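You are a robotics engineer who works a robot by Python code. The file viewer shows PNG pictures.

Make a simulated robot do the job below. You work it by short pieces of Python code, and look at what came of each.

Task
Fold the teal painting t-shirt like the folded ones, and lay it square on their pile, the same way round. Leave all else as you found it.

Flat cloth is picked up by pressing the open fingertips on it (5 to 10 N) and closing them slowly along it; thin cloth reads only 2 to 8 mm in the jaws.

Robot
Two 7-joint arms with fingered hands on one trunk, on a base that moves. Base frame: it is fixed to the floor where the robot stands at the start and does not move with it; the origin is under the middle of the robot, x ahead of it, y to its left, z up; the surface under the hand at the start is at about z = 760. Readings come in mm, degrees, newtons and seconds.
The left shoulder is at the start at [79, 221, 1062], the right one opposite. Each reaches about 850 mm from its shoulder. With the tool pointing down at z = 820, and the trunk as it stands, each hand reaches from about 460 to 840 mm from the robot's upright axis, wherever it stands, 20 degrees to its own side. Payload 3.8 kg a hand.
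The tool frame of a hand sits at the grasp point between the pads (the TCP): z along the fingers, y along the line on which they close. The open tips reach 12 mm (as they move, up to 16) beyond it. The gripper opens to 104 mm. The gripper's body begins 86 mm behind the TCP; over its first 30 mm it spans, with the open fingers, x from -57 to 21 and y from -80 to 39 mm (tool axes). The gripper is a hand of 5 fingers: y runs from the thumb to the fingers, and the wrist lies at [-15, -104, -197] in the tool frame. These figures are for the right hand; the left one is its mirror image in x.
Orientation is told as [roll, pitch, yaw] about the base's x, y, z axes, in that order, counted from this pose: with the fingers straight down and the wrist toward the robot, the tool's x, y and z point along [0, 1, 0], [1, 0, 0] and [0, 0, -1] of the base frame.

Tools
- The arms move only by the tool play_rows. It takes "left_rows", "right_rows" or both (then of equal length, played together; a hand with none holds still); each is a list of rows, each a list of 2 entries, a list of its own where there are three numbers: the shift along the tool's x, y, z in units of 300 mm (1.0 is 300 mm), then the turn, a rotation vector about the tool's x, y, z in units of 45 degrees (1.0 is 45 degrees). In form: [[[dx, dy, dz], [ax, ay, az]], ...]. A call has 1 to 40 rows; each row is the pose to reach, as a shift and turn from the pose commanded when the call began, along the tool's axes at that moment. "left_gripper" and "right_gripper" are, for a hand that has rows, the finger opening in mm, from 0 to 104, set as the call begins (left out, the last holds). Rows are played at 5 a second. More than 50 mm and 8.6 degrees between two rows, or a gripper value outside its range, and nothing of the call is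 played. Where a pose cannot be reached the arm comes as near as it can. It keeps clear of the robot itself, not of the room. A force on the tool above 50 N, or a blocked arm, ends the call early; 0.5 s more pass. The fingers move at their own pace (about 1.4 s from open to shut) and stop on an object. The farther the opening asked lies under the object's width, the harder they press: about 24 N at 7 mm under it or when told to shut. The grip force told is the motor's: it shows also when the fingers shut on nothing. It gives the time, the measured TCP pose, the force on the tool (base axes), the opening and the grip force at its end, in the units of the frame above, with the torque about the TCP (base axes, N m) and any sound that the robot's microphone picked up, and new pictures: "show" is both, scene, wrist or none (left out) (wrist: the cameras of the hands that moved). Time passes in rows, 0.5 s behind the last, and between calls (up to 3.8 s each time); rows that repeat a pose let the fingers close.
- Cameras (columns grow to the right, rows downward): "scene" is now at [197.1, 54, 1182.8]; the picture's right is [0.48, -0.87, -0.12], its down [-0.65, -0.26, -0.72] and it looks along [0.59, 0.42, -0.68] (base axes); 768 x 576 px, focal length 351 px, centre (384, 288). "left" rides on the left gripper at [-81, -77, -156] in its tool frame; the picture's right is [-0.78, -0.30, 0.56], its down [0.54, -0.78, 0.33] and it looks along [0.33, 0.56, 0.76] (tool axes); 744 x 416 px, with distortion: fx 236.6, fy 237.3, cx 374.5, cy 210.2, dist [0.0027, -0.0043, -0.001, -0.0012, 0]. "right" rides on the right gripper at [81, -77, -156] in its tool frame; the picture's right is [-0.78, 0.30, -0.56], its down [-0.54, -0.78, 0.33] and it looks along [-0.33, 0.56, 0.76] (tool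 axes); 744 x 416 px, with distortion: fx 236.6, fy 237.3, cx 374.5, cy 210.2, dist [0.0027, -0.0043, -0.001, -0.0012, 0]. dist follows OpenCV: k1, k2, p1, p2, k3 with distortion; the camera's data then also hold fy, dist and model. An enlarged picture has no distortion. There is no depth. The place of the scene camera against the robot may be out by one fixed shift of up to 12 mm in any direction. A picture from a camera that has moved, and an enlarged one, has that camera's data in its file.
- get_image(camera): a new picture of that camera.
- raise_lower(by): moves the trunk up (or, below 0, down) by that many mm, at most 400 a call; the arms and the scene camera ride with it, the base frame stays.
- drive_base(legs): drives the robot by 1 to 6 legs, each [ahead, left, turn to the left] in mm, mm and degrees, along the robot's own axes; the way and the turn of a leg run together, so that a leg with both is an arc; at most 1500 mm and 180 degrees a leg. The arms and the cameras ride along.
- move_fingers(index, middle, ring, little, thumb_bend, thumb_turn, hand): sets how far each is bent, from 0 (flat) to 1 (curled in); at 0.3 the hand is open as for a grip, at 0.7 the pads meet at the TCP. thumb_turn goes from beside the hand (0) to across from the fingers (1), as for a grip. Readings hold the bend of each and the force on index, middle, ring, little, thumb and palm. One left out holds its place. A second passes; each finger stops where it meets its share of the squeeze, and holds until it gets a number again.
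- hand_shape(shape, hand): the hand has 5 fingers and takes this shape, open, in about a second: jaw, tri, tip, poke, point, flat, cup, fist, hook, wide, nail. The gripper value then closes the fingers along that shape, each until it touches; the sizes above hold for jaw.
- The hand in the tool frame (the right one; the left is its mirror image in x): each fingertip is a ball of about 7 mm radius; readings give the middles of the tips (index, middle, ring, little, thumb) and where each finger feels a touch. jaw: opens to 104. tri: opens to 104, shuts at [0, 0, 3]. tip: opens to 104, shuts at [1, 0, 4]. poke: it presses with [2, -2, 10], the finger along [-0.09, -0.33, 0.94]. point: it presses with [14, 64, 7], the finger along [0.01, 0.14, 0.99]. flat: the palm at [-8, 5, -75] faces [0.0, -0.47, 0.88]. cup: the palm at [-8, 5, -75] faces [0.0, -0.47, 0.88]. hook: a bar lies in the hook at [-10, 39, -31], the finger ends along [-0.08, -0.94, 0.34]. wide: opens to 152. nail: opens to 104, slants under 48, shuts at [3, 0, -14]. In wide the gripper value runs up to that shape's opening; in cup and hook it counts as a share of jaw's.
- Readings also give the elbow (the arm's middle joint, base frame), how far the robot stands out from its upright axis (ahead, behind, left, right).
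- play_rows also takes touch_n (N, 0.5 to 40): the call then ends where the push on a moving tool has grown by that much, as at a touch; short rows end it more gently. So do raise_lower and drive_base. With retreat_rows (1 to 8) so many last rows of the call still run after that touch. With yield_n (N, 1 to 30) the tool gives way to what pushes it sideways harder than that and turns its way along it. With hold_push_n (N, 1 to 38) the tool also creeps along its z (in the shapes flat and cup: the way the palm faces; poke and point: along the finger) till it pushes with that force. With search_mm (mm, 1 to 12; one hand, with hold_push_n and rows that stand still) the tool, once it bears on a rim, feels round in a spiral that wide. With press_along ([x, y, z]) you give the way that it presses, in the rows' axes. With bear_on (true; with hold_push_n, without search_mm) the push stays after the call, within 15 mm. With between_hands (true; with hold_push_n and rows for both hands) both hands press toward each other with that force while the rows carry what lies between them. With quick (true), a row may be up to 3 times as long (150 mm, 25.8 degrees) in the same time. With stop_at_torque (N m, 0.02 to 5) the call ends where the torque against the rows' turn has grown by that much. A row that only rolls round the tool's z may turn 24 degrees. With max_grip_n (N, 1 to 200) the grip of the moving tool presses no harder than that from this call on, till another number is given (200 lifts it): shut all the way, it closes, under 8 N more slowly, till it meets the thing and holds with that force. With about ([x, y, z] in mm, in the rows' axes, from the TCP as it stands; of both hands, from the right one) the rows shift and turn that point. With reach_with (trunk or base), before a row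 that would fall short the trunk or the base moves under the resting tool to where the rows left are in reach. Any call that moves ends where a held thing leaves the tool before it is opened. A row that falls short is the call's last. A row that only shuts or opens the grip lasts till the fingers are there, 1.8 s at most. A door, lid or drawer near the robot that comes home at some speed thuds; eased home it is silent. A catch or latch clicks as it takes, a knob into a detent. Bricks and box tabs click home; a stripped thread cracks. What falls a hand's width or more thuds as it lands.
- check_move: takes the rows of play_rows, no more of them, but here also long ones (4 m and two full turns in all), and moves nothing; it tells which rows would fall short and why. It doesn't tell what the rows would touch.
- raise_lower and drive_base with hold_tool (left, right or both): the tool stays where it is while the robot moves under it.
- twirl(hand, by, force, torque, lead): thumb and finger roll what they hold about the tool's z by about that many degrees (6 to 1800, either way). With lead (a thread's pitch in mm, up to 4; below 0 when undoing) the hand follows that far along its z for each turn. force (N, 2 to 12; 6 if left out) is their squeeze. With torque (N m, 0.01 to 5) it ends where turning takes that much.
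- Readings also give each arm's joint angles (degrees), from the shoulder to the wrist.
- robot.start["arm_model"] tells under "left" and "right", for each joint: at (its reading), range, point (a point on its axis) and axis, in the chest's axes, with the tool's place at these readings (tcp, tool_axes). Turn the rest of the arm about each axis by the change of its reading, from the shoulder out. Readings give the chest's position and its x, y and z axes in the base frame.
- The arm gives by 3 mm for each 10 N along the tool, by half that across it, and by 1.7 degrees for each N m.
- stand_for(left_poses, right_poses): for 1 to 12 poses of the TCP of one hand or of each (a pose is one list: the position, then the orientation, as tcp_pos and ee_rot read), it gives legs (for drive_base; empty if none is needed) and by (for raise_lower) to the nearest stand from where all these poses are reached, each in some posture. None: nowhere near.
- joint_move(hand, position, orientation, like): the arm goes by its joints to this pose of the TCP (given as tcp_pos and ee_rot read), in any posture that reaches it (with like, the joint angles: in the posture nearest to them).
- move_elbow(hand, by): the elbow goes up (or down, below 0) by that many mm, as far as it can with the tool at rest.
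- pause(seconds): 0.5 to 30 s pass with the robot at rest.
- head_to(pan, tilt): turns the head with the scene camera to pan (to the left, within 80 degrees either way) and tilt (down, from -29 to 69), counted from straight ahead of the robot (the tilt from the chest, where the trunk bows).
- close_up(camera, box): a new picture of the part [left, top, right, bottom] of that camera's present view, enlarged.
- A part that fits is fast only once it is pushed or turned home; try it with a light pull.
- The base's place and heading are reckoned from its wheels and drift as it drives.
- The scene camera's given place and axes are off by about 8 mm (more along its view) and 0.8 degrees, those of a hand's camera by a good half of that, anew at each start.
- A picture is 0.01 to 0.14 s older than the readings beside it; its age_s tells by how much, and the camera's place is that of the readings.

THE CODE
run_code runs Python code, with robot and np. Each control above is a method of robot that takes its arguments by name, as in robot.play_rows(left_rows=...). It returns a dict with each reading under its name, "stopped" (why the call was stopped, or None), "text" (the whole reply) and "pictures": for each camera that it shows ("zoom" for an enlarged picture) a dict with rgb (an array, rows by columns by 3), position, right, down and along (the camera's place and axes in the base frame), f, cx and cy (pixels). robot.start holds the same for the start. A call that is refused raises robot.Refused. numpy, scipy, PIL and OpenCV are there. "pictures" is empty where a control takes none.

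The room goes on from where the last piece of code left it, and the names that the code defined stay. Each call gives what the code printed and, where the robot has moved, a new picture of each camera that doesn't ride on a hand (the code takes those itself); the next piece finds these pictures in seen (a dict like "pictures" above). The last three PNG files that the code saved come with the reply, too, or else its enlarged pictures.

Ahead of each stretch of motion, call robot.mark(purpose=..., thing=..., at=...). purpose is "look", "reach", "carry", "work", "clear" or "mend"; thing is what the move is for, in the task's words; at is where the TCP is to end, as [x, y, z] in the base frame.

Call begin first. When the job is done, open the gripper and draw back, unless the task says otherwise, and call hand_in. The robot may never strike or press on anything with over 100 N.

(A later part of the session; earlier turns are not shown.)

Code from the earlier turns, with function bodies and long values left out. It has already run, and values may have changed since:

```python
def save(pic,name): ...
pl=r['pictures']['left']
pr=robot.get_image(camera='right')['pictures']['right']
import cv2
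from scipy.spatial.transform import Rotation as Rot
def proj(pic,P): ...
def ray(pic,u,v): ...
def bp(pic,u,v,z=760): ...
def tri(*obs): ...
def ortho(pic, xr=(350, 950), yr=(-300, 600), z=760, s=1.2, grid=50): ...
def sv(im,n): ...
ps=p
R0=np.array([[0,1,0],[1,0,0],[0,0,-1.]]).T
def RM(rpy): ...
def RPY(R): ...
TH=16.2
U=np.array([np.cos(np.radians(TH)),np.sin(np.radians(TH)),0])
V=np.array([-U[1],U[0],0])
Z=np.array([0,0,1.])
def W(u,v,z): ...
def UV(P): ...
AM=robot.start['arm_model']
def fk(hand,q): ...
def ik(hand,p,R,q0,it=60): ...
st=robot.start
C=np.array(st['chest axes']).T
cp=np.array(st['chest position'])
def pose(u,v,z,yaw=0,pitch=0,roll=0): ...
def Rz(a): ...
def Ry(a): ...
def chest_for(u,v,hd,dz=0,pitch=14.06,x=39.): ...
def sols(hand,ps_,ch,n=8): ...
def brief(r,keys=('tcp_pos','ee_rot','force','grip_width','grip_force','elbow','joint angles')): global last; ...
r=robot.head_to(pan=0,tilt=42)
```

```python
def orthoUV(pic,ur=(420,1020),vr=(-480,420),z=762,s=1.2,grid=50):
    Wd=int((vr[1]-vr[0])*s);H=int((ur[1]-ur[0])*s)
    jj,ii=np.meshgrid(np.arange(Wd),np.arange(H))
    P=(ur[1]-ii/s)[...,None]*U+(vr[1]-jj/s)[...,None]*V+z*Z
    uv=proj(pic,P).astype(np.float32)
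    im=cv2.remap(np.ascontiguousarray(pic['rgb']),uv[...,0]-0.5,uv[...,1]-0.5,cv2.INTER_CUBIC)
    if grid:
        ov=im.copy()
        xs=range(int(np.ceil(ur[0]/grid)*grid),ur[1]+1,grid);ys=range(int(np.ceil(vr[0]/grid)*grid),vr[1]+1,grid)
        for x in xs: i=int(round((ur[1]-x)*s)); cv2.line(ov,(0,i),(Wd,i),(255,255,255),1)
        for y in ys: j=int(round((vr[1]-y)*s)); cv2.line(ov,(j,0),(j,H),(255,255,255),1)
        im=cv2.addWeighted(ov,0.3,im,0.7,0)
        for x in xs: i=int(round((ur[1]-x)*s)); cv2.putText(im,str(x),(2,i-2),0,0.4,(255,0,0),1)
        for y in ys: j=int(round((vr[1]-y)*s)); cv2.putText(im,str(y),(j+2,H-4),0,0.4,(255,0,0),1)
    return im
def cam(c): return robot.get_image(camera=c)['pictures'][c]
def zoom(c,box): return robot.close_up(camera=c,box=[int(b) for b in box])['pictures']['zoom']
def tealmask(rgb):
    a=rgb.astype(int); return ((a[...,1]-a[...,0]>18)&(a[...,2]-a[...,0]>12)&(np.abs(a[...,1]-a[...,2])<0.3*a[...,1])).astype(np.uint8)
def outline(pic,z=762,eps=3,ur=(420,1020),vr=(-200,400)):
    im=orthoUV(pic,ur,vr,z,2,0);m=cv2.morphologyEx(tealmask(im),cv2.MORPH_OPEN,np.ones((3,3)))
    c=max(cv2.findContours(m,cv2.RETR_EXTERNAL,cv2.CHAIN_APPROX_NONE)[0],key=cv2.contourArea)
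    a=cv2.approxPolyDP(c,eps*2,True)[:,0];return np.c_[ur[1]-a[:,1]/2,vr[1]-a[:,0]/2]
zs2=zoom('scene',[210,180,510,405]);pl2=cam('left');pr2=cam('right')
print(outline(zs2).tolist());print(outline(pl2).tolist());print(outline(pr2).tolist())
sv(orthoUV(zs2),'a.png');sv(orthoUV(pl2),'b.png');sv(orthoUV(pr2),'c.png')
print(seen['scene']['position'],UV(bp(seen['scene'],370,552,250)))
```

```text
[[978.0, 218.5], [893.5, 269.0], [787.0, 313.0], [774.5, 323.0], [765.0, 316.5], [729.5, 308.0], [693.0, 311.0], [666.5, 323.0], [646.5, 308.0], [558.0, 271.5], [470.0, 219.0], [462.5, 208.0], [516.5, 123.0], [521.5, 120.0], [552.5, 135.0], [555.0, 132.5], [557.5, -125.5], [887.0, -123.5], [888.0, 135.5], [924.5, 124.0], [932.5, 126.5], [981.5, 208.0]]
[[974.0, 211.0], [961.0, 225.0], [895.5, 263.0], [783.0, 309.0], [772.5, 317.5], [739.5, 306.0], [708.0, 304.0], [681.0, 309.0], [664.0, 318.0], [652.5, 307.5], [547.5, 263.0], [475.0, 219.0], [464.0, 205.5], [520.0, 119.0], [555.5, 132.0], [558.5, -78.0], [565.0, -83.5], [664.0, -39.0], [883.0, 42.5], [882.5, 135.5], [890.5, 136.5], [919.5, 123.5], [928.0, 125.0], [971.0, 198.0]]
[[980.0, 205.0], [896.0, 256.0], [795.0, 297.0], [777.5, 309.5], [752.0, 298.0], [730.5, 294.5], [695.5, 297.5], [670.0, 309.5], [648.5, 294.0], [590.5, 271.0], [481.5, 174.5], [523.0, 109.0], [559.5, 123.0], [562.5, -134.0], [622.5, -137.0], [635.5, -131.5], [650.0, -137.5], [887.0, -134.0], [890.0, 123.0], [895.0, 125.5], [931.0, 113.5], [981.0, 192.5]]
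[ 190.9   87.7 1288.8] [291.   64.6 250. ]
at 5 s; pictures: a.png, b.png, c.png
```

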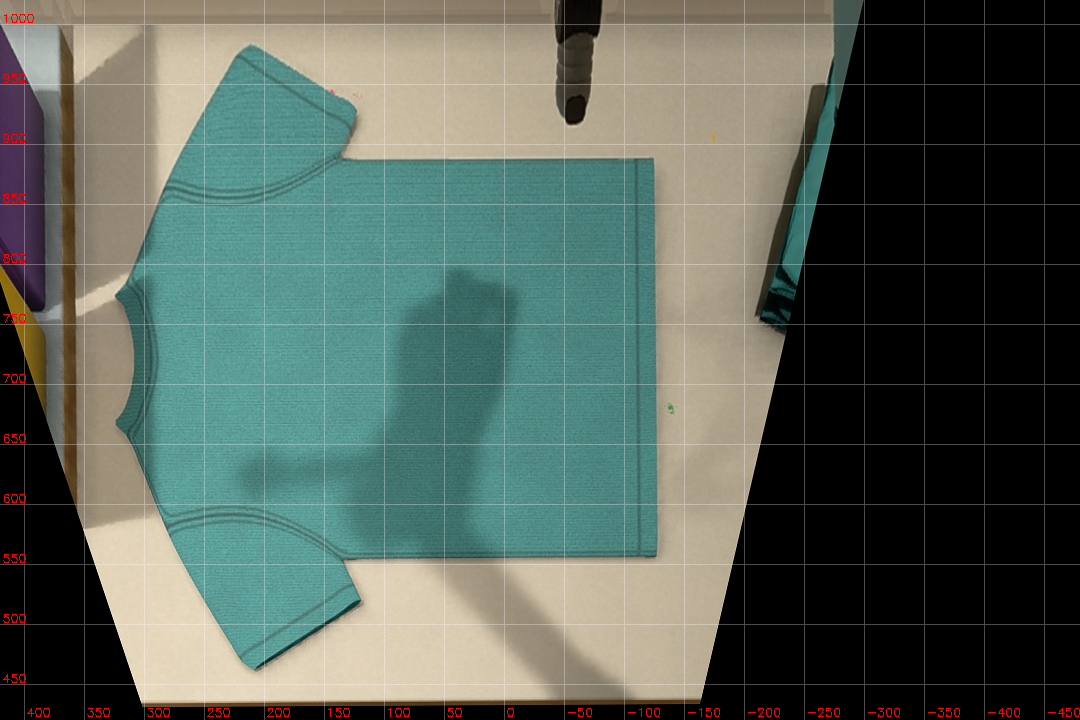

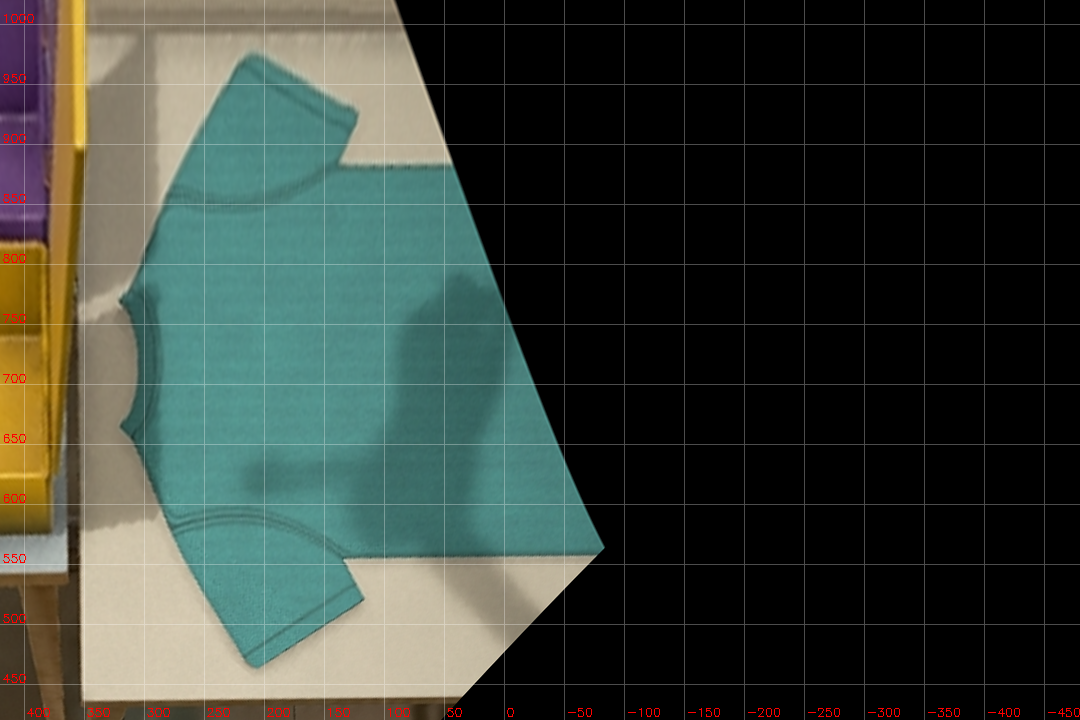

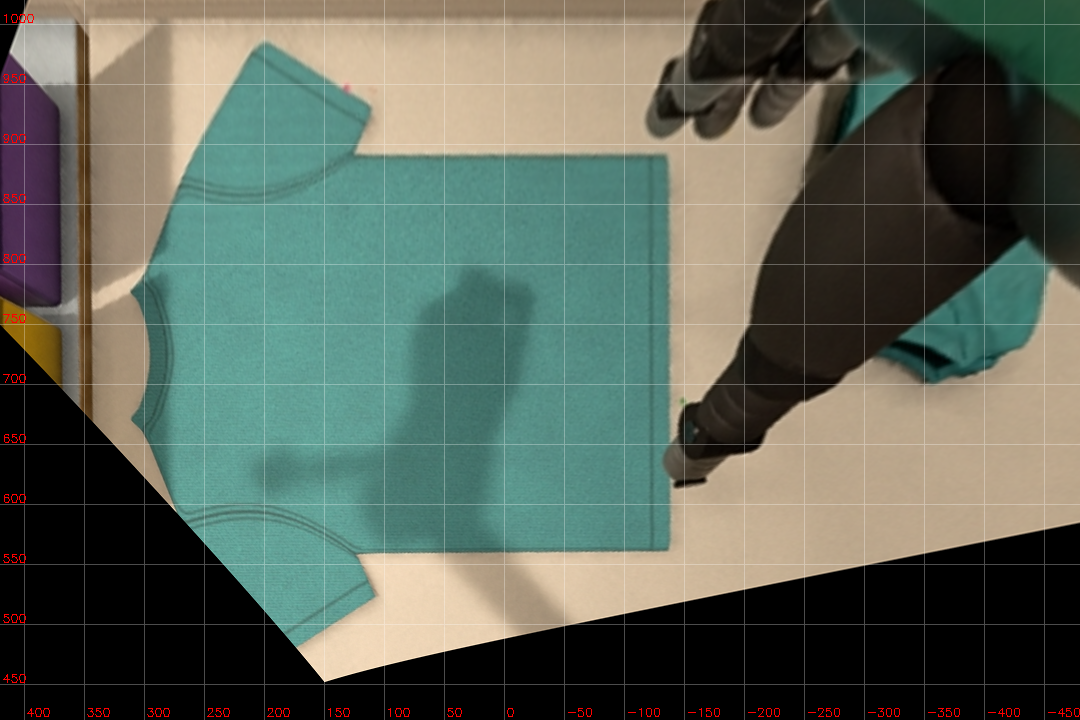

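```python
def tipsW(r,h):
    return np.array(r[h+'_tcp_pos'])+np.array(r[h+'_fingertips'])@RM(r[h+'_ee_rot']).T
def overlay(pic,pts,rad=7):
    im=np.ascontiguousarray(pic['rgb']).copy()
    for P in pts:
        uv=proj(pic,P);d=(P-pic['position'])@pic['along'];rr=pic['f']*rad/d
        cv2.circle(im,(int(uv[0]*8),int(uv[1]*8)),int(rr*8),(255,0,0),1,cv2.LINE_AA,3)
    return im
def boxaround(pic,pts,m=25):
    uv=proj(pic,np.array(pts));H,Wd=pic['rgb'].shape[:2]
    return [max(0,uv[:,0].min()-m),max(0,uv[:,1].min()-m),min(Wd,uv[:,0].max()+m),min(H,uv[:,1].max()+m)]
T=tipsW(last,'right');TL=tipsW(last,'left')
z1=zoom('scene',boxaround(seen['scene'],T));sv(overlay(z1,T),'a.png')
z2=zoom('right',boxaround(pr2,T));sv(overlay(z2,T),'b.png')
z3=zoom('left',boxaround(pl2,TL));sv(overlay(z3,TL),'c.png')
print(z1['f'],z2['f'],z3['f'])
```

```text
1906.8 527.9 528.2
at 5 s; pictures: a.png, b.png, c.png
```

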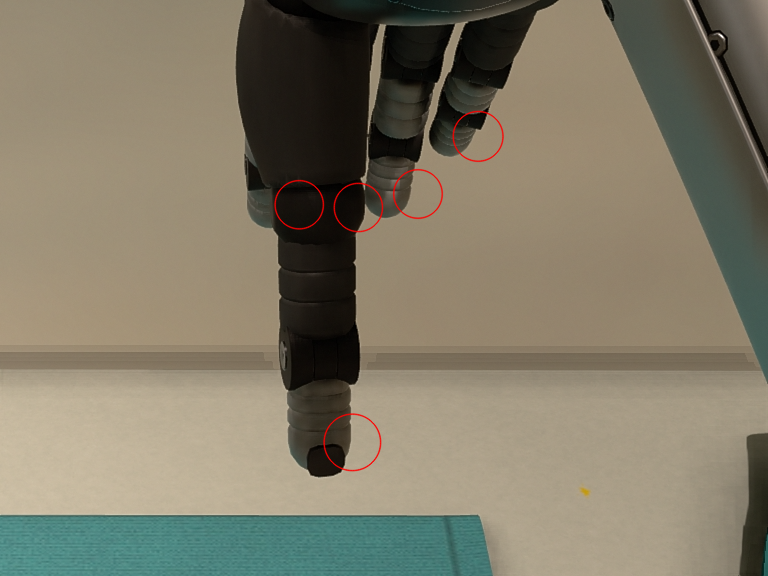

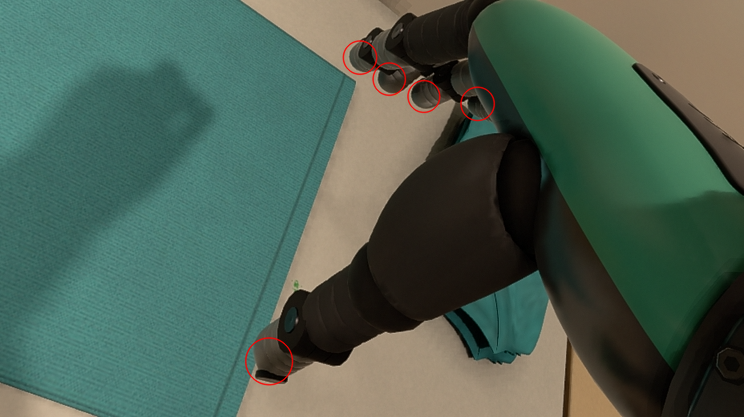

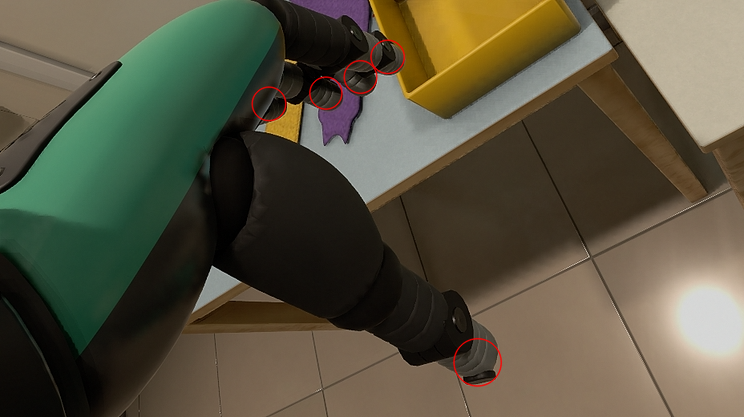

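```python
from scipy.interpolate import PchipInterpolator
from scipy.spatial.transform import Slerp
def fix(pic):
    q=dict(pic);q['position']=np.array(pic['position'])+8.5*np.array(pic['right']);return q
def scene(): return fix(cam('scene'))
def szoom(box): return fix(zoom('scene',box))
def RT(yaw=0,pitch=0,roll=0): return RM([roll,pitch,TH+yaw])
def cur(h): return np.array(last[h+'_tcp_pos'],float),RM(last[h+'_ee_rot'])
def torows(h,poses,start=None):
    p0,Rr=start if start is not None else cur(h)
    return [[(Rr.T@(p-p0)/300).tolist(),(Rot.from_matrix(Rr.T@R).as_rotvec()/np.radians(45)).tolist()] for p,R in poses]
def path(h,wps,n,ease=True,ts=None,start=None):
    # wps: list of (u,v,z,R); smooth path from the present pose
    p0,Rr=start if start is not None else cur(h)
    P=np.array([p0]+[W(*w[:3]) for w in wps]);Rs=[Rr]+[w[3] for w in wps]
    if ts is None:
        d=[max(np.linalg.norm(P[i+1]-P[i]),5*np.degrees(Rot.from_matrix(Rs[i].T@Rs[i+1]).magnitude()),1e-3) for i in range(len(wps))]
        ts=np.r_[0,np.cumsum(d)]/np.sum(d)
    s=np.arange(1,n+1)/n
    if ease: s=0.5*s+0.5*(3*s*s-2*s**3)
    s=np.clip(s,0,1)
    f=PchipInterpolator(ts,UV(P),axis=0);rv=np.array([Rot.from_matrix(Rr.T@R).as_rotvec() for R in Rs]);g=PchipInterpolator(ts,rv,axis=0)
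    return [(W(*f(t)),Rr@Rot.from_rotvec(g(t)).as_matrix()) for t in s]
def steps(h,poses):
    p0,Rr=cur(h);a=[(p0,Rr)]+poses
    return round(max(np.linalg.norm(a[i+1][0]-a[i][0]) for i in range(len(poses))),1),round(max(np.degrees(Rot.from_matrix(a[i][1].T@a[i+1][1]).magnitude()) for i in range(len(poses))),1)
def mk(L=None,R=None):
    k={}
    if L is not None:k['left_rows']=torows('left',L)
    if R is not None:k['right_rows']=torows('right',R)
    return k
def chk(L=None,R=None):
    if L is not None: print('L steps',steps('left',L))
    if R is not None: print('R steps',steps('right',R))
    t=robot.check_move(**mk(L,R))['text'];print(t);return t
def go(L=None,R=None,**kw):
    r=robot.play_rows(**mk(L,R),**kw);brief(r);return r
Lp=path('left',[(430,290,960,RT()),(497,202,800,RT())],13)
Rp=path('right',[(592,-112,800,RT())],13)
t=chk(Lp,Rp)
```

```text
L steps (np.float64(33.0), np.float64(0.1))
R steps (np.float64(22.7), np.float64(0.0))
left hand would fall short: row 3, 4, 5, 6, 7, 8, 9, 10 (row 3: joint 4 at its end (1 is at the shoulder); short by 10.0 mm and 0.0 degrees; another posture of the arm reaches the last pose; with reach_with the robot looks for a place from which the rows are in reach)
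left fingertips at the last pose, as now bent (base frame): [[478.0, 343.0, 797.0], [474.0, 359.0, 796.0], [470.0, 376.0, 800.0], [463.0, 389.0, 819.0], [364.0, 316.0, 798.0]]
right fingertips at the last pose, as now bent (base frame): [[656.0, 80.0, 797.0], [661.0, 64.0, 796.0], [666.0, 48.0, 800.0], [668.0, 33.0, 819.0], [545.0, 42.0, 798.0]]
at 5 s; pictures: scene
```

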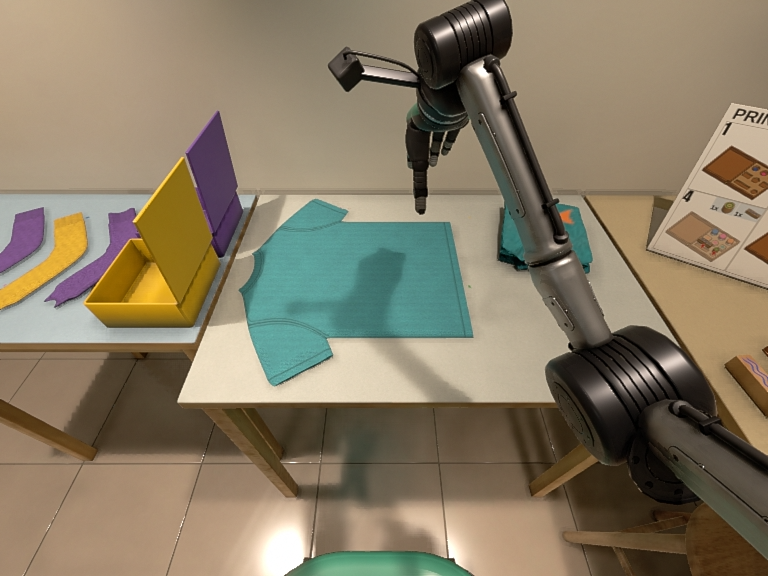

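```python
Lp=path('left',[(455,360,1010,RT()),(497,245,905,RT()),(497,202,800,RT())],14)
Rp=path('right',[(592,-112,800,RT())],14)
t=chk(Lp,Rp)
if 'fall short' not in t or 'no row' in t.lower():
    pass
```

```text
L steps (np.float64(36.0), np.float64(0.1))
R steps (np.float64(21.0), np.float64(0.0))
every row is in reach
left fingertips at the last pose, as now bent (base frame): [[478.0, 343.0, 797.0], [474.0, 359.0, 796.0], [470.0, 376.0, 800.0], [463.0, 389.0, 819.0], [364.0, 316.0, 798.0]]
right fingertips at the last pose, as now bent (base frame): [[656.0, 80.0, 797.0], [661.0, 64.0, 796.0], [666.0, 48.0, 800.0], [668.0, 33.0, 819.0], [545.0, 42.0, 798.0]]
at 5 s; pictures: scene
```

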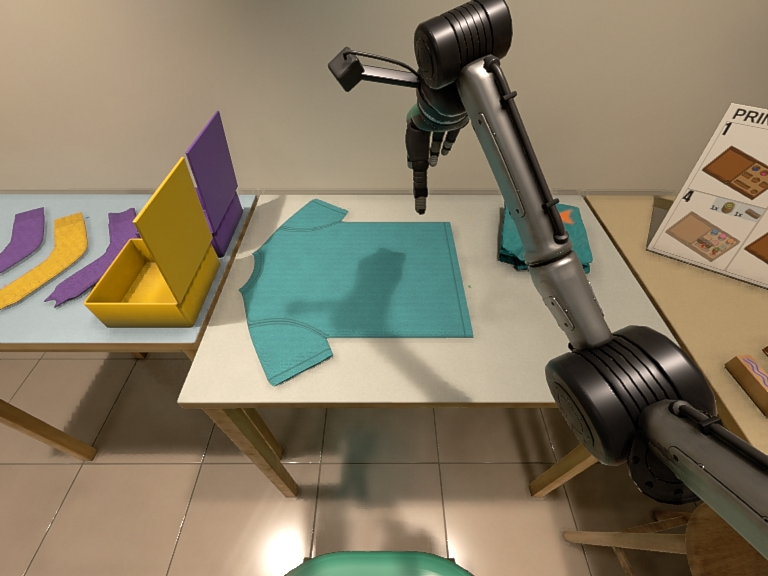

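```python
Lp=path('left',[(455,360,1010,RT()),(497,245,905,RT()),(499,202,795,RT())],14)
Rp=path('right',[(592,-112,795,RT())],14)
r=go(Lp,Rp,left_gripper=44,right_gripper=44)
print(r['left_fingertips'],r['right_fingertips'])
def handview(h,half=110,z=762,s=3.5,name=None):
    pic=cam(h);T=tipsW(last,h);c=UV(last[h+'_tcp_pos']).round().astype(int)
    ur=(c[0]-half,c[0]+half);vr=(c[1]-half,c[1]+half)
    cs=[W(a,b,z) for a in ur for b in vr]
    zz=zoom(h,boxaround(pic,cs,0))
    im=orthoUV(zz,ur,vr,z,s,20)
    for t in UV(T): cv2.circle(im,(int((vr[1]-t[1])*s),int((ur[1]-t[0])*s)),int(7*s),(255,255,0),1)
    if name: sv(im,name)
    return zz
zl=handview('left',name='a.png');zr_=handview('right',name='b.png')
```

```text
t 8.7 stopped None
left uv [497.5 203.2 794.7] {'ee_rot': [0.0, 0.0, 16.0], 'force': [0.8, -0.4, 0.3], 'grip_width': 43.3, 'grip_force': 0.1, 'joint angles': [14.0, 43.9, -33.7, 124.1, 13.9, -74.5, 47.8]} elbow uv [154.1 440.7 955. ]
right uv [ 594.5 -112.2  795.2] {'ee_rot': [-0.1, -0.1, 16.3], 'force': [-0.2, 0.0, 0.1], 'grip_width': 44.2, 'grip_force': 0.0, 'joint angles': [25.3, 24.9, -30.6, 103.9, 10.9, -75.4, 34.8]} elbow uv [ 218.9 -298.8  925.3]
[[-6.3, 29.4, 3.5], [10.6, 28.4, 4.2], [26.8, 30.1, 0.1], [42.8, 31.7, -12.1], [-0.2, -29.9, 2.7]] [[6.6, 29.4, 3.8], [-10.7, 28.3, 3.7], [-26.8, 29.9, 0.2], [-43.0, 32.2, -11.5], [0.6, -29.6, 3.2]]
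at 9 s; pictures: scene, a.png, b.png
```

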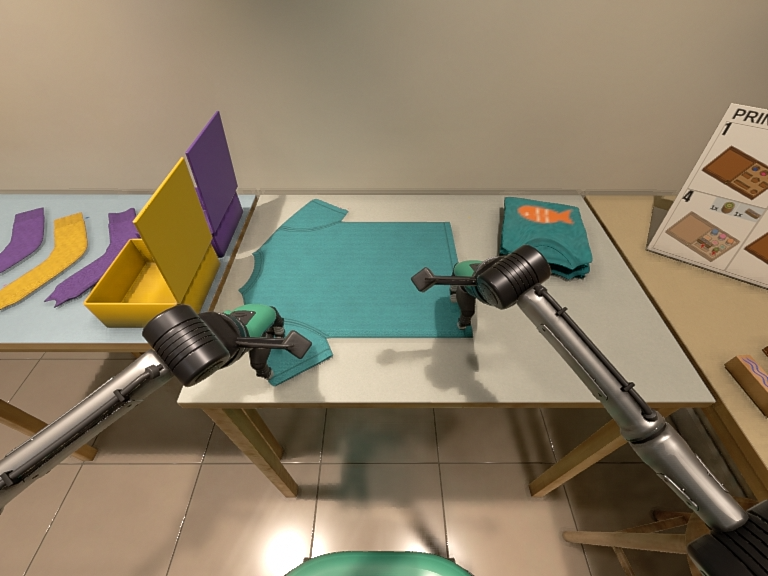

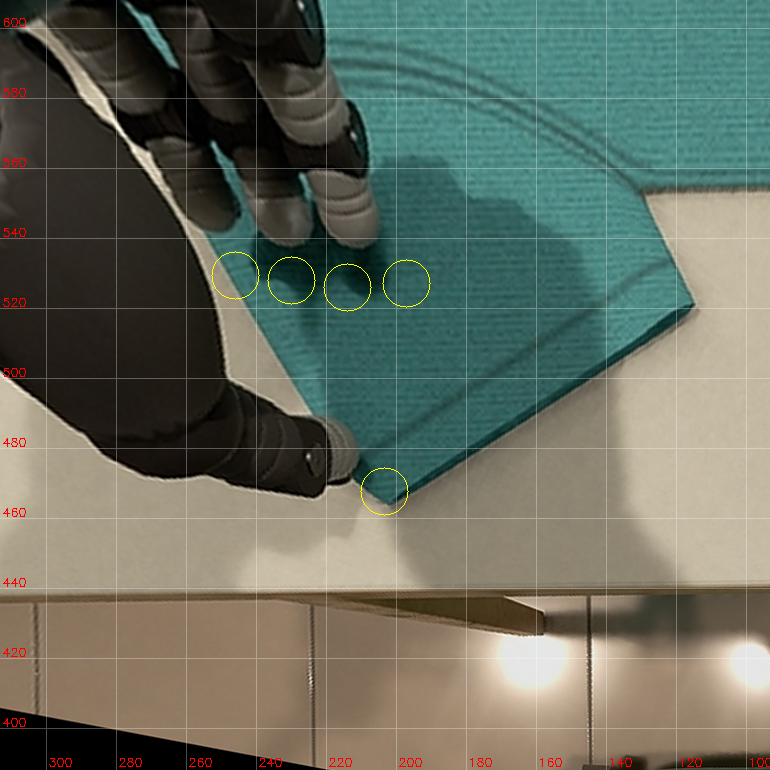

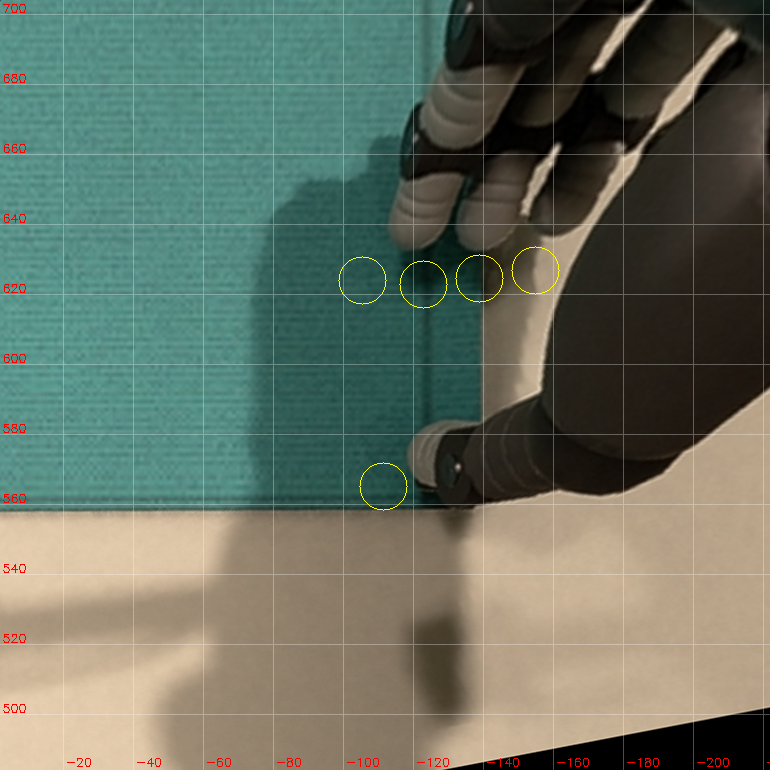

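```python
Lp=path('left',[(504,200,783,RT())],2,ease=False);Rp=path('right',[(594,-114,783,RT())],2,ease=False)
Lp+= [Lp[-1]]*5;Rp+=[Rp[-1]]*5
r=go(Lp,Rp,hold_push_n=7)
print(r['text'])
```

```text
t 10.6 stopped None
left uv [504.1 199.3 774. ] {'ee_rot': [0.0, -0.3, 16.5], 'force': [-1.4, 0.5, 6.6], 'grip_width': 42.8, 'grip_force': 0.1, 'joint angles': [14.1, 41.5, -35.3, 119.8, 11.2, -71.7, 48.0]} elbow uv [155.4 433.9 947.4]
right uv [ 594.3 -111.8  772.4] {'ee_rot': [0.1, -0.5, 16.2], 'force': [-0.3, -0.7, 7.9], 'grip_width': 42.8, 'grip_force': 0.1, 'joint angles': [23.8, 24.7, -31.1, 101.4, 9.5, -71.5, 35.2]} elbow uv [ 211.3 -299.2  924.9]
time_s: 10.6
left_tcp_pos: [428.5, 332.0, 774.0]
left_ee_rot: [0.0, -0.3, 16.5]
left_force: [-1.4, 0.5, 6.6]
left_mean force: [-0.18, 0.11, 4.96]
left_torque: [0.04, -0.07, 0.0]
left_grip_width: 42.8
left_grip_force: 0.1
left_shape: jaw
left_bend: [0.53, 0.53, 0.53, 0.53, 0.53, 1.0]
left_finger forces: [0.0, 0.0, 0.0, 0.0, 0.1, 0.1]
left_fingertips: [[-5.5, 28.7, 3.8], [10.6, 28.4, 4.2], [26.8, 30.1, 0.1], [42.8, 31.7, -12.1], [-0.2, -29.9, 2.7]]
left_joint angles: [14.1, 41.5, -35.3, 119.8, 11.2, -71.7, 48.0]
left_elbow: [28.2, 460.0, 947.4]
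right_tcp_pos: [601.9, 58.4, 772.4]
right_ee_rot: [0.1, -0.5, 16.2]
right_force: [-0.3, -0.7, 7.9]
right_mean force: [-0.28, -0.3, 4.45]
right_torque: [-0.07, 0.07, -0.04]
right_grip_width: 42.8
right_grip_force: 0.1
right_shape: jaw
right_bend: [0.53, 0.53, 0.53, 0.53, 0.55, 1.0]
right_finger forces: [0.1, 0.0, 0.0, 0.0, 0.0, 0.0]
right_fingertips: [[6.6, 29.4, 3.8], [-10.7, 28.3, 3.7], [-26.8, 29.9, 0.2], [-43.0, 32.2, -11.5], [-0.1, -28.7, 2.8]]
right_joint angles: [23.8, 24.7, -31.1, 101.4, 9.5, -71.5, 35.2]
right_elbow: [286.4, -228.4, 924.9]
left joints allow a turn about the tool's z of: [220.0, -90.0]
right joints allow a turn about the tool's z of: [140.0, -150.0]
trunk travel left (down, up): [-250.0, 206.0]
robot x, y, heading: [50.3, 46.7, 17.0]
stands out: [595.0, 381.0, 480.0, 404.0]
chest position: [51.4, 45.7, 1178.0]
chest axes: [[0.9528, 0.2826, -0.1111], [-0.2843, 0.9587, 0.0], [0.1065, 0.0316, 0.9938]]
head pan, tilt: [0.0, 42.0]
at 11 s; pictures: scene
```

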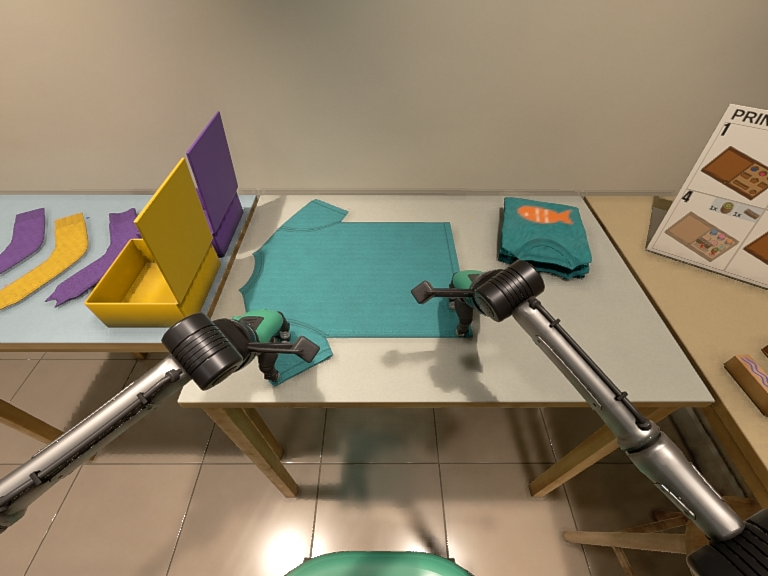

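```python
still=lambda n:[[[0,0,0],[0,0,0]]]*n
r=robot.play_rows(left_rows=still(8),right_rows=still(8),left_gripper=0,right_gripper=0,hold_push_n=6,max_grip_n=7);brief(r)
print(r['left_fingertips'],r['right_fingertips'],r['left_finger forces'],r['right_finger forces'])
def pinchview(h,name,m=45):
    pic=cam(h);zz=zoom(h,boxaround(pic,[np.array(last[h+'_tcp_pos'])],m*1.6));save(zz,name);return zz
pinchview('left','a.png');pinchview('right','b.png')
```

```text
t 12.7 stopped None
left uv [504.  199.5 774.5] {'ee_rot': [0.0, -0.3, 16.5], 'force': [-0.5, 0.8, 6.3], 'grip_width': 0.0, 'grip_force': 6.9, 'joint angles': [14.0, 41.6, -35.2, 120.0, 11.3, -71.8, 48.0]} elbow uv [156.2 432.5 951.8]
right uv [ 594.3 -112.1  774.4] {'ee_rot': [0.1, -0.6, 16.2], 'force': [1.3, 0.5, 8.5], 'grip_width': 0.2, 'grip_force': 0.9, 'joint angles': [23.8, 24.7, -31.1, 101.5, 9.5, -71.5, 35.1]} elbow uv [ 211.1 -300.   922.4]
[[-6.9, 2.8, 4.2], [10.5, 3.6, 4.0], [26.8, 0.5, 1.0], [43.7, 0.7, -12.7], [-0.7, -10.2, 3.6]] [[5.9, 6.5, 4.2], [-11.8, 5.7, 5.0], [-26.6, 0.7, 1.2], [-42.8, 1.6, -11.9], [-0.3, -10.9, 4.9]] [0.0, 0.0, 0.0, 0.1, 0.0, 0.1] [0.1, 0.0, 0.0, 0.0, 0.0, 0.0]
at 13 s; pictures: scene, a.png, b.png
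```

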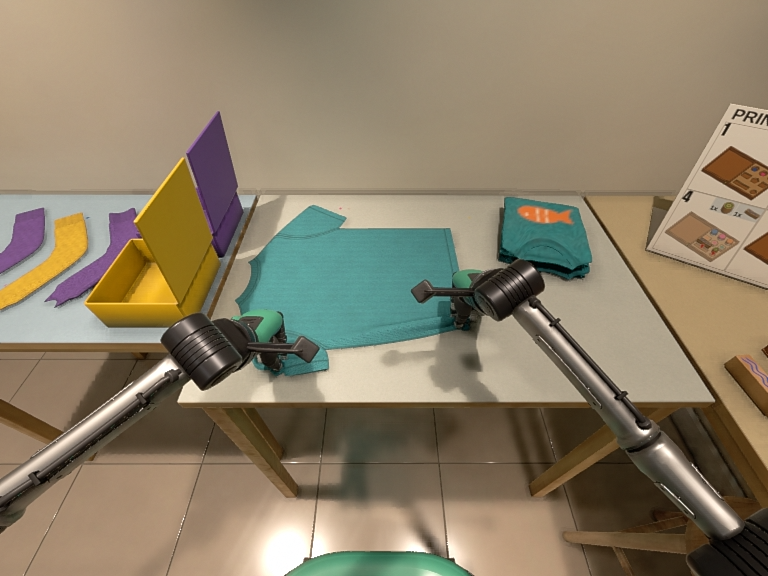

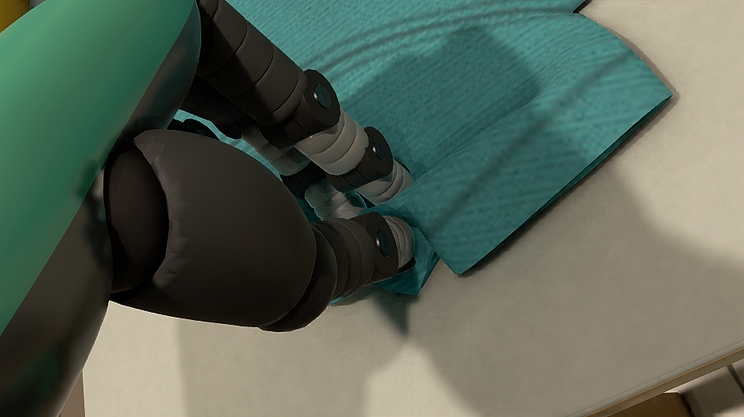

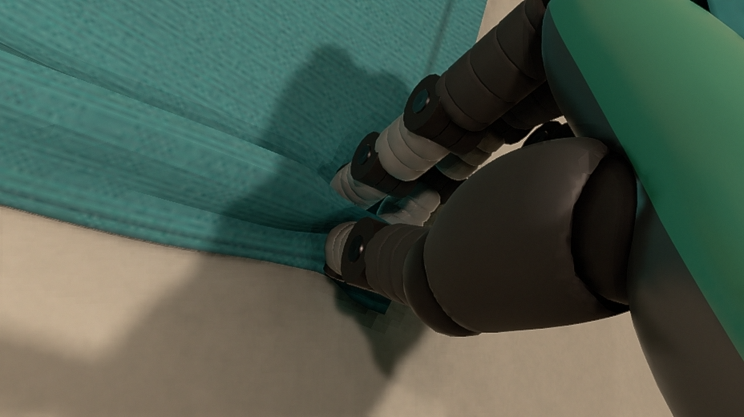

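```python
zs3=szoom([210,180,510,405]);print(outline(zs3).tolist());sv(orthoUV(zs3,vr=(-220,400),s=1.5),'a.png')
pic=cam('right');zz=zoom('right',boxaround(pic,[np.array(last['right_tcp_pos'])],32));save(zz,'b.png')
pic=cam('left');zz=zoom('left',boxaround(pic,[np.array(last['left_tcp_pos'])],32));save(zz,'c.png')
```

```text
[[953.0, 212.0], [855.0, 269.0], [768.5, 302.0], [748.0, 316.0], [727.0, 305.0], [692.0, 299.5], [666.5, 302.5], [640.0, 314.5], [629.5, 304.0], [604.0, 292.5], [597.0, 309.0], [593.5, 296.0], [602.5, 287.0], [601.0, 250.5], [569.5, 258.0], [546.0, 243.5], [548.0, 229.0], [575.0, 213.5], [596.0, 212.5], [544.5, 196.0], [543.5, 184.0], [558.0, 177.0], [560.0, 171.0], [532.0, 136.0], [504.5, 149.5], [521.5, 178.5], [522.0, 190.0], [512.0, 188.5], [510.0, 198.0], [497.0, 194.0], [487.5, 199.5], [504.5, 236.0], [516.0, 242.0], [509.5, 247.5], [499.0, 242.0], [491.0, 229.5], [492.0, 215.5], [481.0, 201.5], [486.5, 190.0], [480.0, 182.5], [494.0, 116.0], [530.5, 122.5], [547.5, -2.5], [574.5, -107.0], [584.5, -104.5], [585.0, -99.0], [597.0, -107.0], [601.5, -106.5], [603.5, -99.5], [651.0, -106.5], [653.5, -73.0], [635.0, -46.5], [639.0, -40.5], [669.5, -28.5], [698.5, -59.0], [692.5, -68.5], [676.5, -75.5], [676.5, -110.5], [692.5, -115.0], [677.0, -120.0], [676.5, -144.5], [692.5, -153.5], [715.5, -149.0], [720.5, -178.0], [726.0, -164.0], [723.5, -133.0], [863.5, -130.0], [862.0, 125.0], [867.0, 130.5], [897.5, 118.0], [905.0, 119.0], [956.0, 204.0]]
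at 13 s; pictures: a.png, b.png, c.png
```

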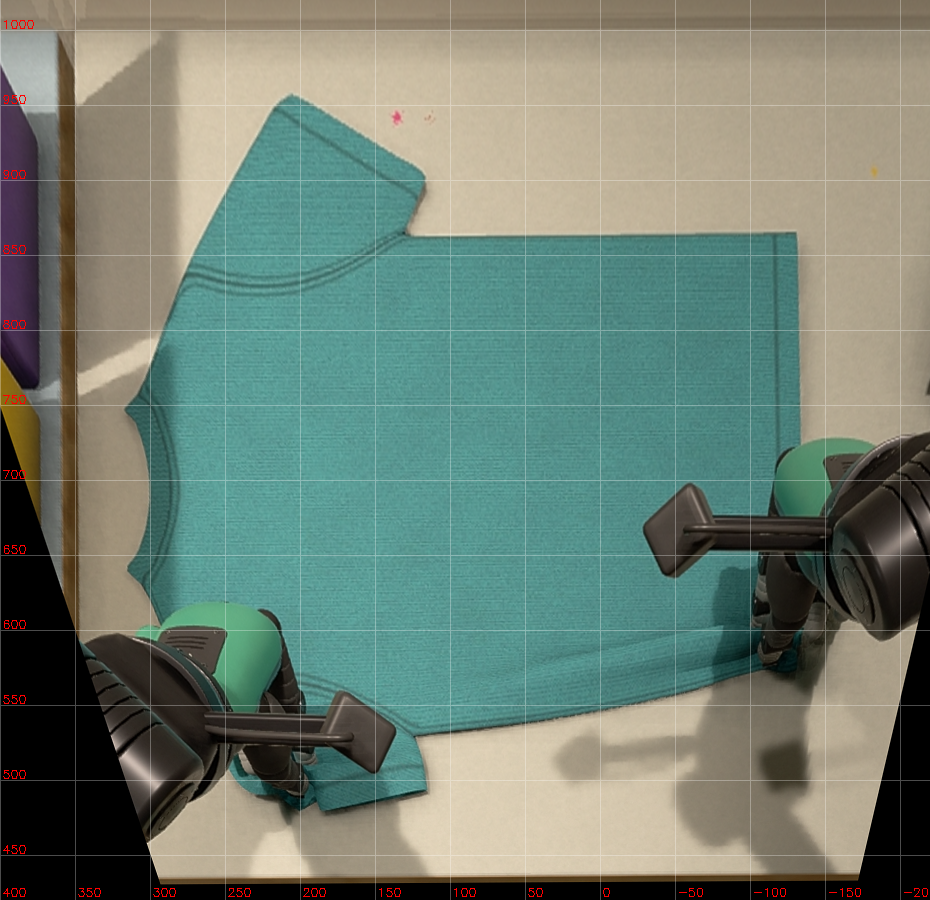

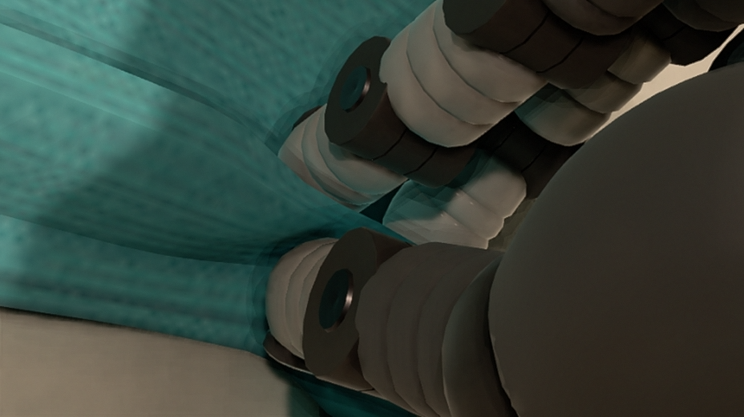

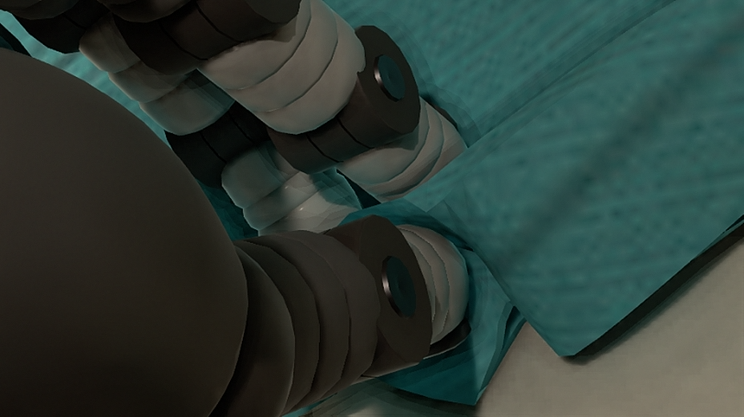

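```python
robot.mark(purpose='work',thing='teal t-shirt, fold near side in',at=list(W(708,200,790)))
Lp=path('left',[(514,200,795,RT()),(552,200,838,RT(0,6)),(606,200,866,RT(0,15))],9)
Rp=path('right',[(600,-113,786,RT(0,3)),(616,-113,803,RT(0,12)),(632,-113,815,RT(0,25))],9)
t=chk(Lp,Rp)
if 'every row' in t:
    r=go(Lp,Rp,left_gripper=0,right_gripper=0,max_grip_n=15)
    save(cam('left'),'a.png');save(cam('right'),'b.png');save(szoom([210,180,510,405]),'c.png')
```

```text
L steps (np.float64(19.4), np.float64(2.6))
R steps (np.float64(8.9), np.float64(3.5))
every row is in reach
left fingertips at the last pose, as now bent (base frame): [[531.0, 355.0, 857.0], [527.0, 372.0, 856.0], [519.0, 387.0, 860.0], [519.0, 404.0, 873.0], [516.0, 358.0, 860.0]]
right fingertips at the last pose, as now bent (base frame): [[638.0, 74.0, 803.0], [643.0, 57.0, 803.0], [645.0, 41.0, 809.0], [657.0, 28.0, 819.0], [626.0, 64.0, 810.0]]
t 15.3 stopped None
left uv [607.3 199.6 862.3] {'ee_rot': [-0.2, 15.6, 15.9], 'force': [0.1, -1.1, -0.3], 'grip_width': 0.0, 'grip_force': 16.1, 'joint angles': [44.9, 27.4, -33.6, 94.0, 32.3, -93.3, 31.2]} elbow uv [286.9 372.  981.4]
right uv [ 632.6 -113.7  809.7] {'ee_rot': [0.0, 25.4, 16.2], 'force': [-0.2, 0.5, -0.3], 'grip_width': 0.2, 'grip_force': 15.5, 'joint angles': [49.1, 13.5, -29.8, 70.7, 25.4, -93.1, 22.6]} elbow uv [ 317.3 -244.   978.2]
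at 17 s; pictures: scene, a.png, b.png, c.png
```

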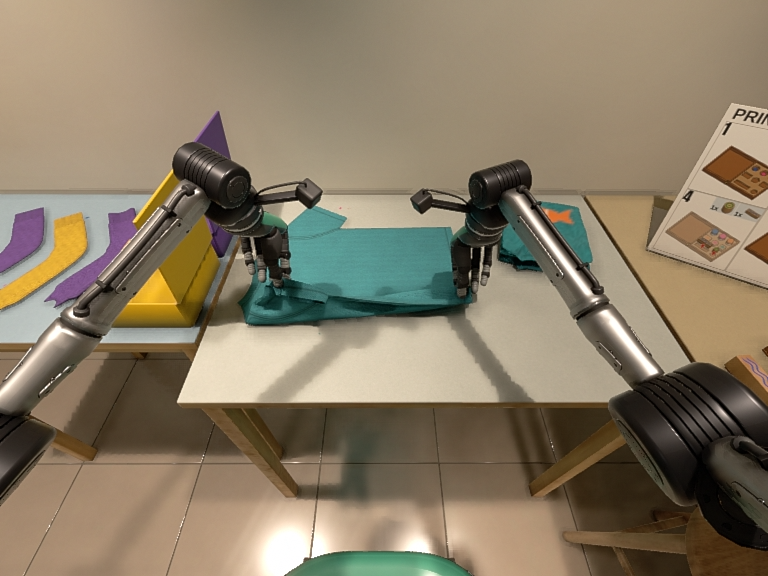

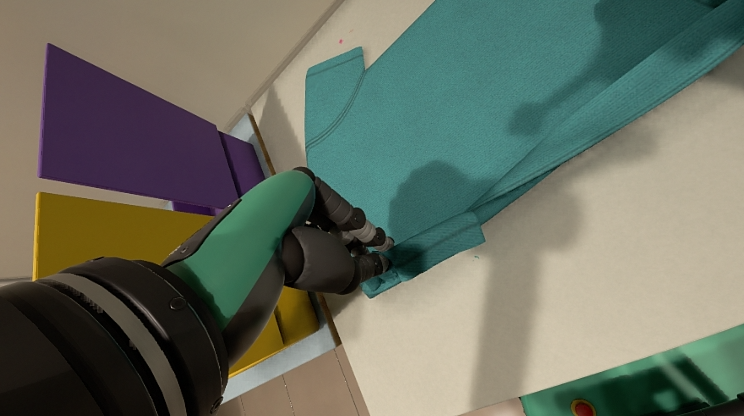

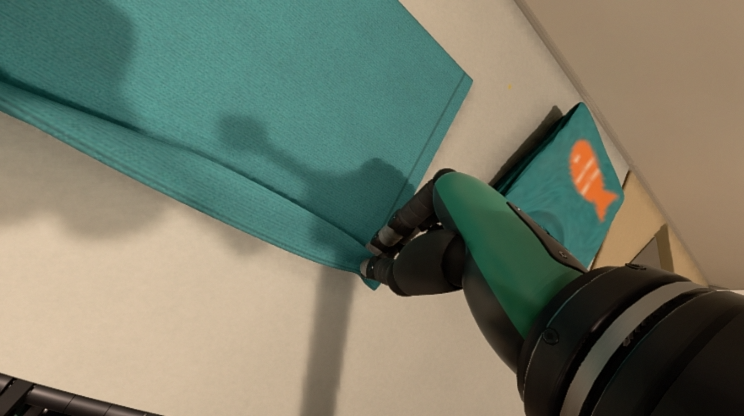

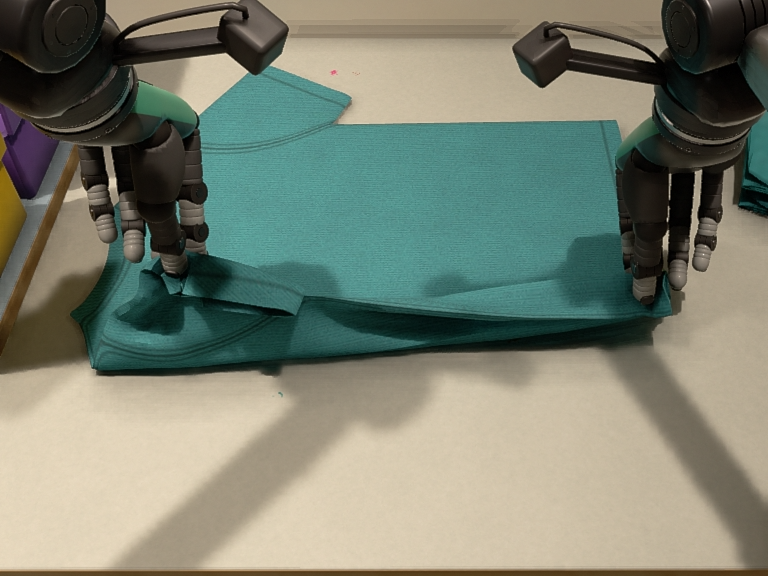

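```python
Lp=path('left',[(664,200,842,RT(0,26)),(710,200,793,RT(0,38))],8)
Rp=path('right',[(636,-113,803,RT(0,37)),(634,-113,790,RT(0,48))],8)
t=chk(Lp,Rp)
if 'every row' in t:
    r=go(Lp,Rp)
    save(cam('left'),'a.png');zz=szoom([210,180,510,405]);save(zz,'b.png');sv(orthoUV(zz,vr=(-220,400),s=1.5,z=765),'c.png')
```

```text
L steps (np.float64(18.8), np.float64(3.5))
R steps (np.float64(3.8), np.float64(3.5))
left hand would fall short: row 6, 7, 8 (row 6: the arm is stretched; short by 5.0 mm and 1.0 degrees; the last pose is in reach with the trunk moved by -200.0 mm; with reach_with the robot looks for a place from which the rows are in reach)
right hand would fall short: row 8 (row 8: the arm is stretched; short by 4.0 mm and 3.0 degrees; the last pose is in reach with the trunk moved by -100.0 mm; with reach_with the robot looks for a place from which the rows are in reach)
left fingertips at the last pose, as now bent (base frame): [[627.0, 379.0, 789.0], [622.0, 401.0, 788.0], [617.0, 416.0, 792.0], [621.0, 434.0, 801.0], [617.0, 387.0, 795.0]]
right fingertips at the last pose, as now bent (base frame): [[639.0, 70.0, 783.0], [642.0, 58.0, 784.0], [646.0, 42.0, 789.0], [661.0, 30.0, 796.0], [630.0, 64.0, 795.0]]
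at 18 s; pictures: scene
```

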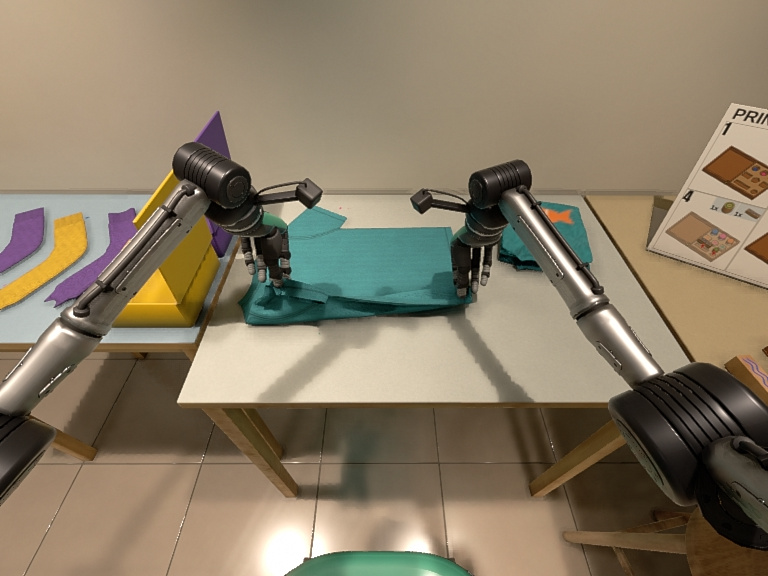

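```python
sc=scene();plx=cam('left')
print(UV(tri((sc,184,157),(plx,37,193))[0]),UV(tri((sc,219,111),(plx,47,43))[0]),UV(tri((fix(ps),197,173),(sc,134,208))[0]),UV(tri((fix(ps),256,127),(sc,184,157))[0]))
print('hinge',UV(tri((fix(ps),238,266),(sc,180,304))[0]))
def lid_d(P):
    # distance of uv points to the slab of the lids
    P=np.atleast_2d(P);a=np.array([378,830.]);b=np.array([340,1008.])
    q=P[:,1:3];t=np.clip((q-a)@(b-a)/((b-a)@(b-a)),0,1);d2=np.linalg.norm(q-(a+t[:,None]*(b-a)),axis=1)
    du=np.maximum(0,np.maximum(558-P[:,0],P[:,0]-930))
    return np.hypot(d2,du)
def arm_clear(hand,q,ch):
    cp,C=ch;pp,RR,pts,_=fk(hand,q);S,E,Wr=[UV(C@pts[i]+cp) for i in(1,3,5)]
    t=np.linspace(0,1,15)[:,None]
    return round(min(lid_d(S+t*(E-S)).min()-55,lid_d(E).min()-65,lid_d(E+t*(Wr-E)).min()-35,lid_d(Wr).min()-50)),E.round()
def track(hand,poses,ch,q):
    cp,C=ch;out=[]
    for p_,R in poses:
        q,ep,er=ik(hand,C.T@(p_-cp),C.T@R,q);out.append((round(ep),round(er),*arm_clear(hand,q,ch),q.round().tolist()))
    return out,q
print(UV(last['chest position']))
for ur,vr in((185,30),(190,-30),(195,-60)):
    ch=chest_for(ur,vr,0,106,6.4,1)
    seq=[(W(607,200,862),RT(0,15)),(W(710,200,793),RT(0,50)),(W(830,200,840),RT(0,10)),(W(930,203,774),RT()),(W(790,200,890),RT(0,-25)),(W(670,200,790),RT(0,-50))]
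    o,q=track('left',seq,ch,last['left_joint angles']);print(ur,vr)
    for x in o:print('  ',x)
```

```text
[747.5 354.6 997.9] [935.9 358.9 996.4] [628.3 392.2 982.1] [751.2 355.1 999.2]
hinge [555.7 344.2 858.8]
[  64.2   29.5 1178.2]
185 30
   (0, 0, 65, array([331., 423., 962.]), [27.0, 39.0, -29.0, 124.0, 33.0, -99.0, 42.0])
   (0, 0, 31, array([ 475.,  294., 1026.]), [61.0, 12.0, -40.0, 45.0, 42.0, -102.0, 17.0])
   (0, 0, 11, array([ 456.,  333., 1013.]), [57.0, 20.0, -39.0, 67.0, 31.0, -76.0, 25.0])
   (15, 1, 80, array([ 504.,  225., 1084.]), [75.0, -0.0, -54.0, 7.0, 45.0, -36.0, 10.0])
   (177, 16, 98, array([ 510.,  212., 1115.]), [81.0, -3.0, -49.0, 5.0, 35.0, -33.0, 14.0])
   (150, 20, 182, array([364., 202., 920.]), [34.0, -4.0, -85.0, 5.0, -90.0, -79.0, 169.0])
190 -30
   (0, 0, 77, array([303., 401., 982.]), [19.0, 48.0, -20.0, 125.0, 40.0, -93.0, 38.0])
   (0, 0, 49, array([ 470.,  270., 1024.]), [60.0, 19.0, -39.0, 48.0, 44.0, -102.0, 13.0])
   (0, 0, 31, array([ 447.,  305., 1013.]), [55.0, 26.0, -36.0, 69.0, 35.0, -75.0, 20.0])
   (10, 0, 82, array([ 511.,  189., 1088.]), [76.0, 4.0, -51.0, 5.0, 51.0, -35.0, -1.0])
   (179, 17, 29, array([ 517.,  215., 1114.]), [80.0, 8.0, -36.0, 5.0, 57.0, -33.0, -21.0])
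   (151, 20, 155, array([368., 232., 918.]), [34.0, 2.0, 85.0, 5.0, 90.0, -79.0, -169.0])
195 -60
   (0, 0, 83, array([290., 388., 997.]), [14.0, 53.0, -14.0, 125.0, 43.0, -90.0, 35.0])
   (0, 0, 58, array([ 468.,  258., 1024.]), [59.0, 23.0, -39.0, 50.0, 45.0, -102.0, 11.0])
   (0, 0, 41, array([ 443.,  292., 1014.]), [53.0, 30.0, -35.0, 70.0, 37.0, -75.0, 18.0])
   (4, 0, 78, array([ 508.,  194., 1071.]), [71.0, 10.0, -40.0, 15.0, 42.0, -39.0, -1.0])
   (0, 0, 47, array([ 328.,  381., 1003.]), [27.0, 52.0, -32.0, 109.0, 13.0, -48.0, 49.0])
   (0, 0, 140, array([141., 281., 924.]), [-21.0, 25.0, -6.0, 110.0, -98.0, -16.0, 119.0])
at 18 s; pictures: none, as the robot has not moved
```

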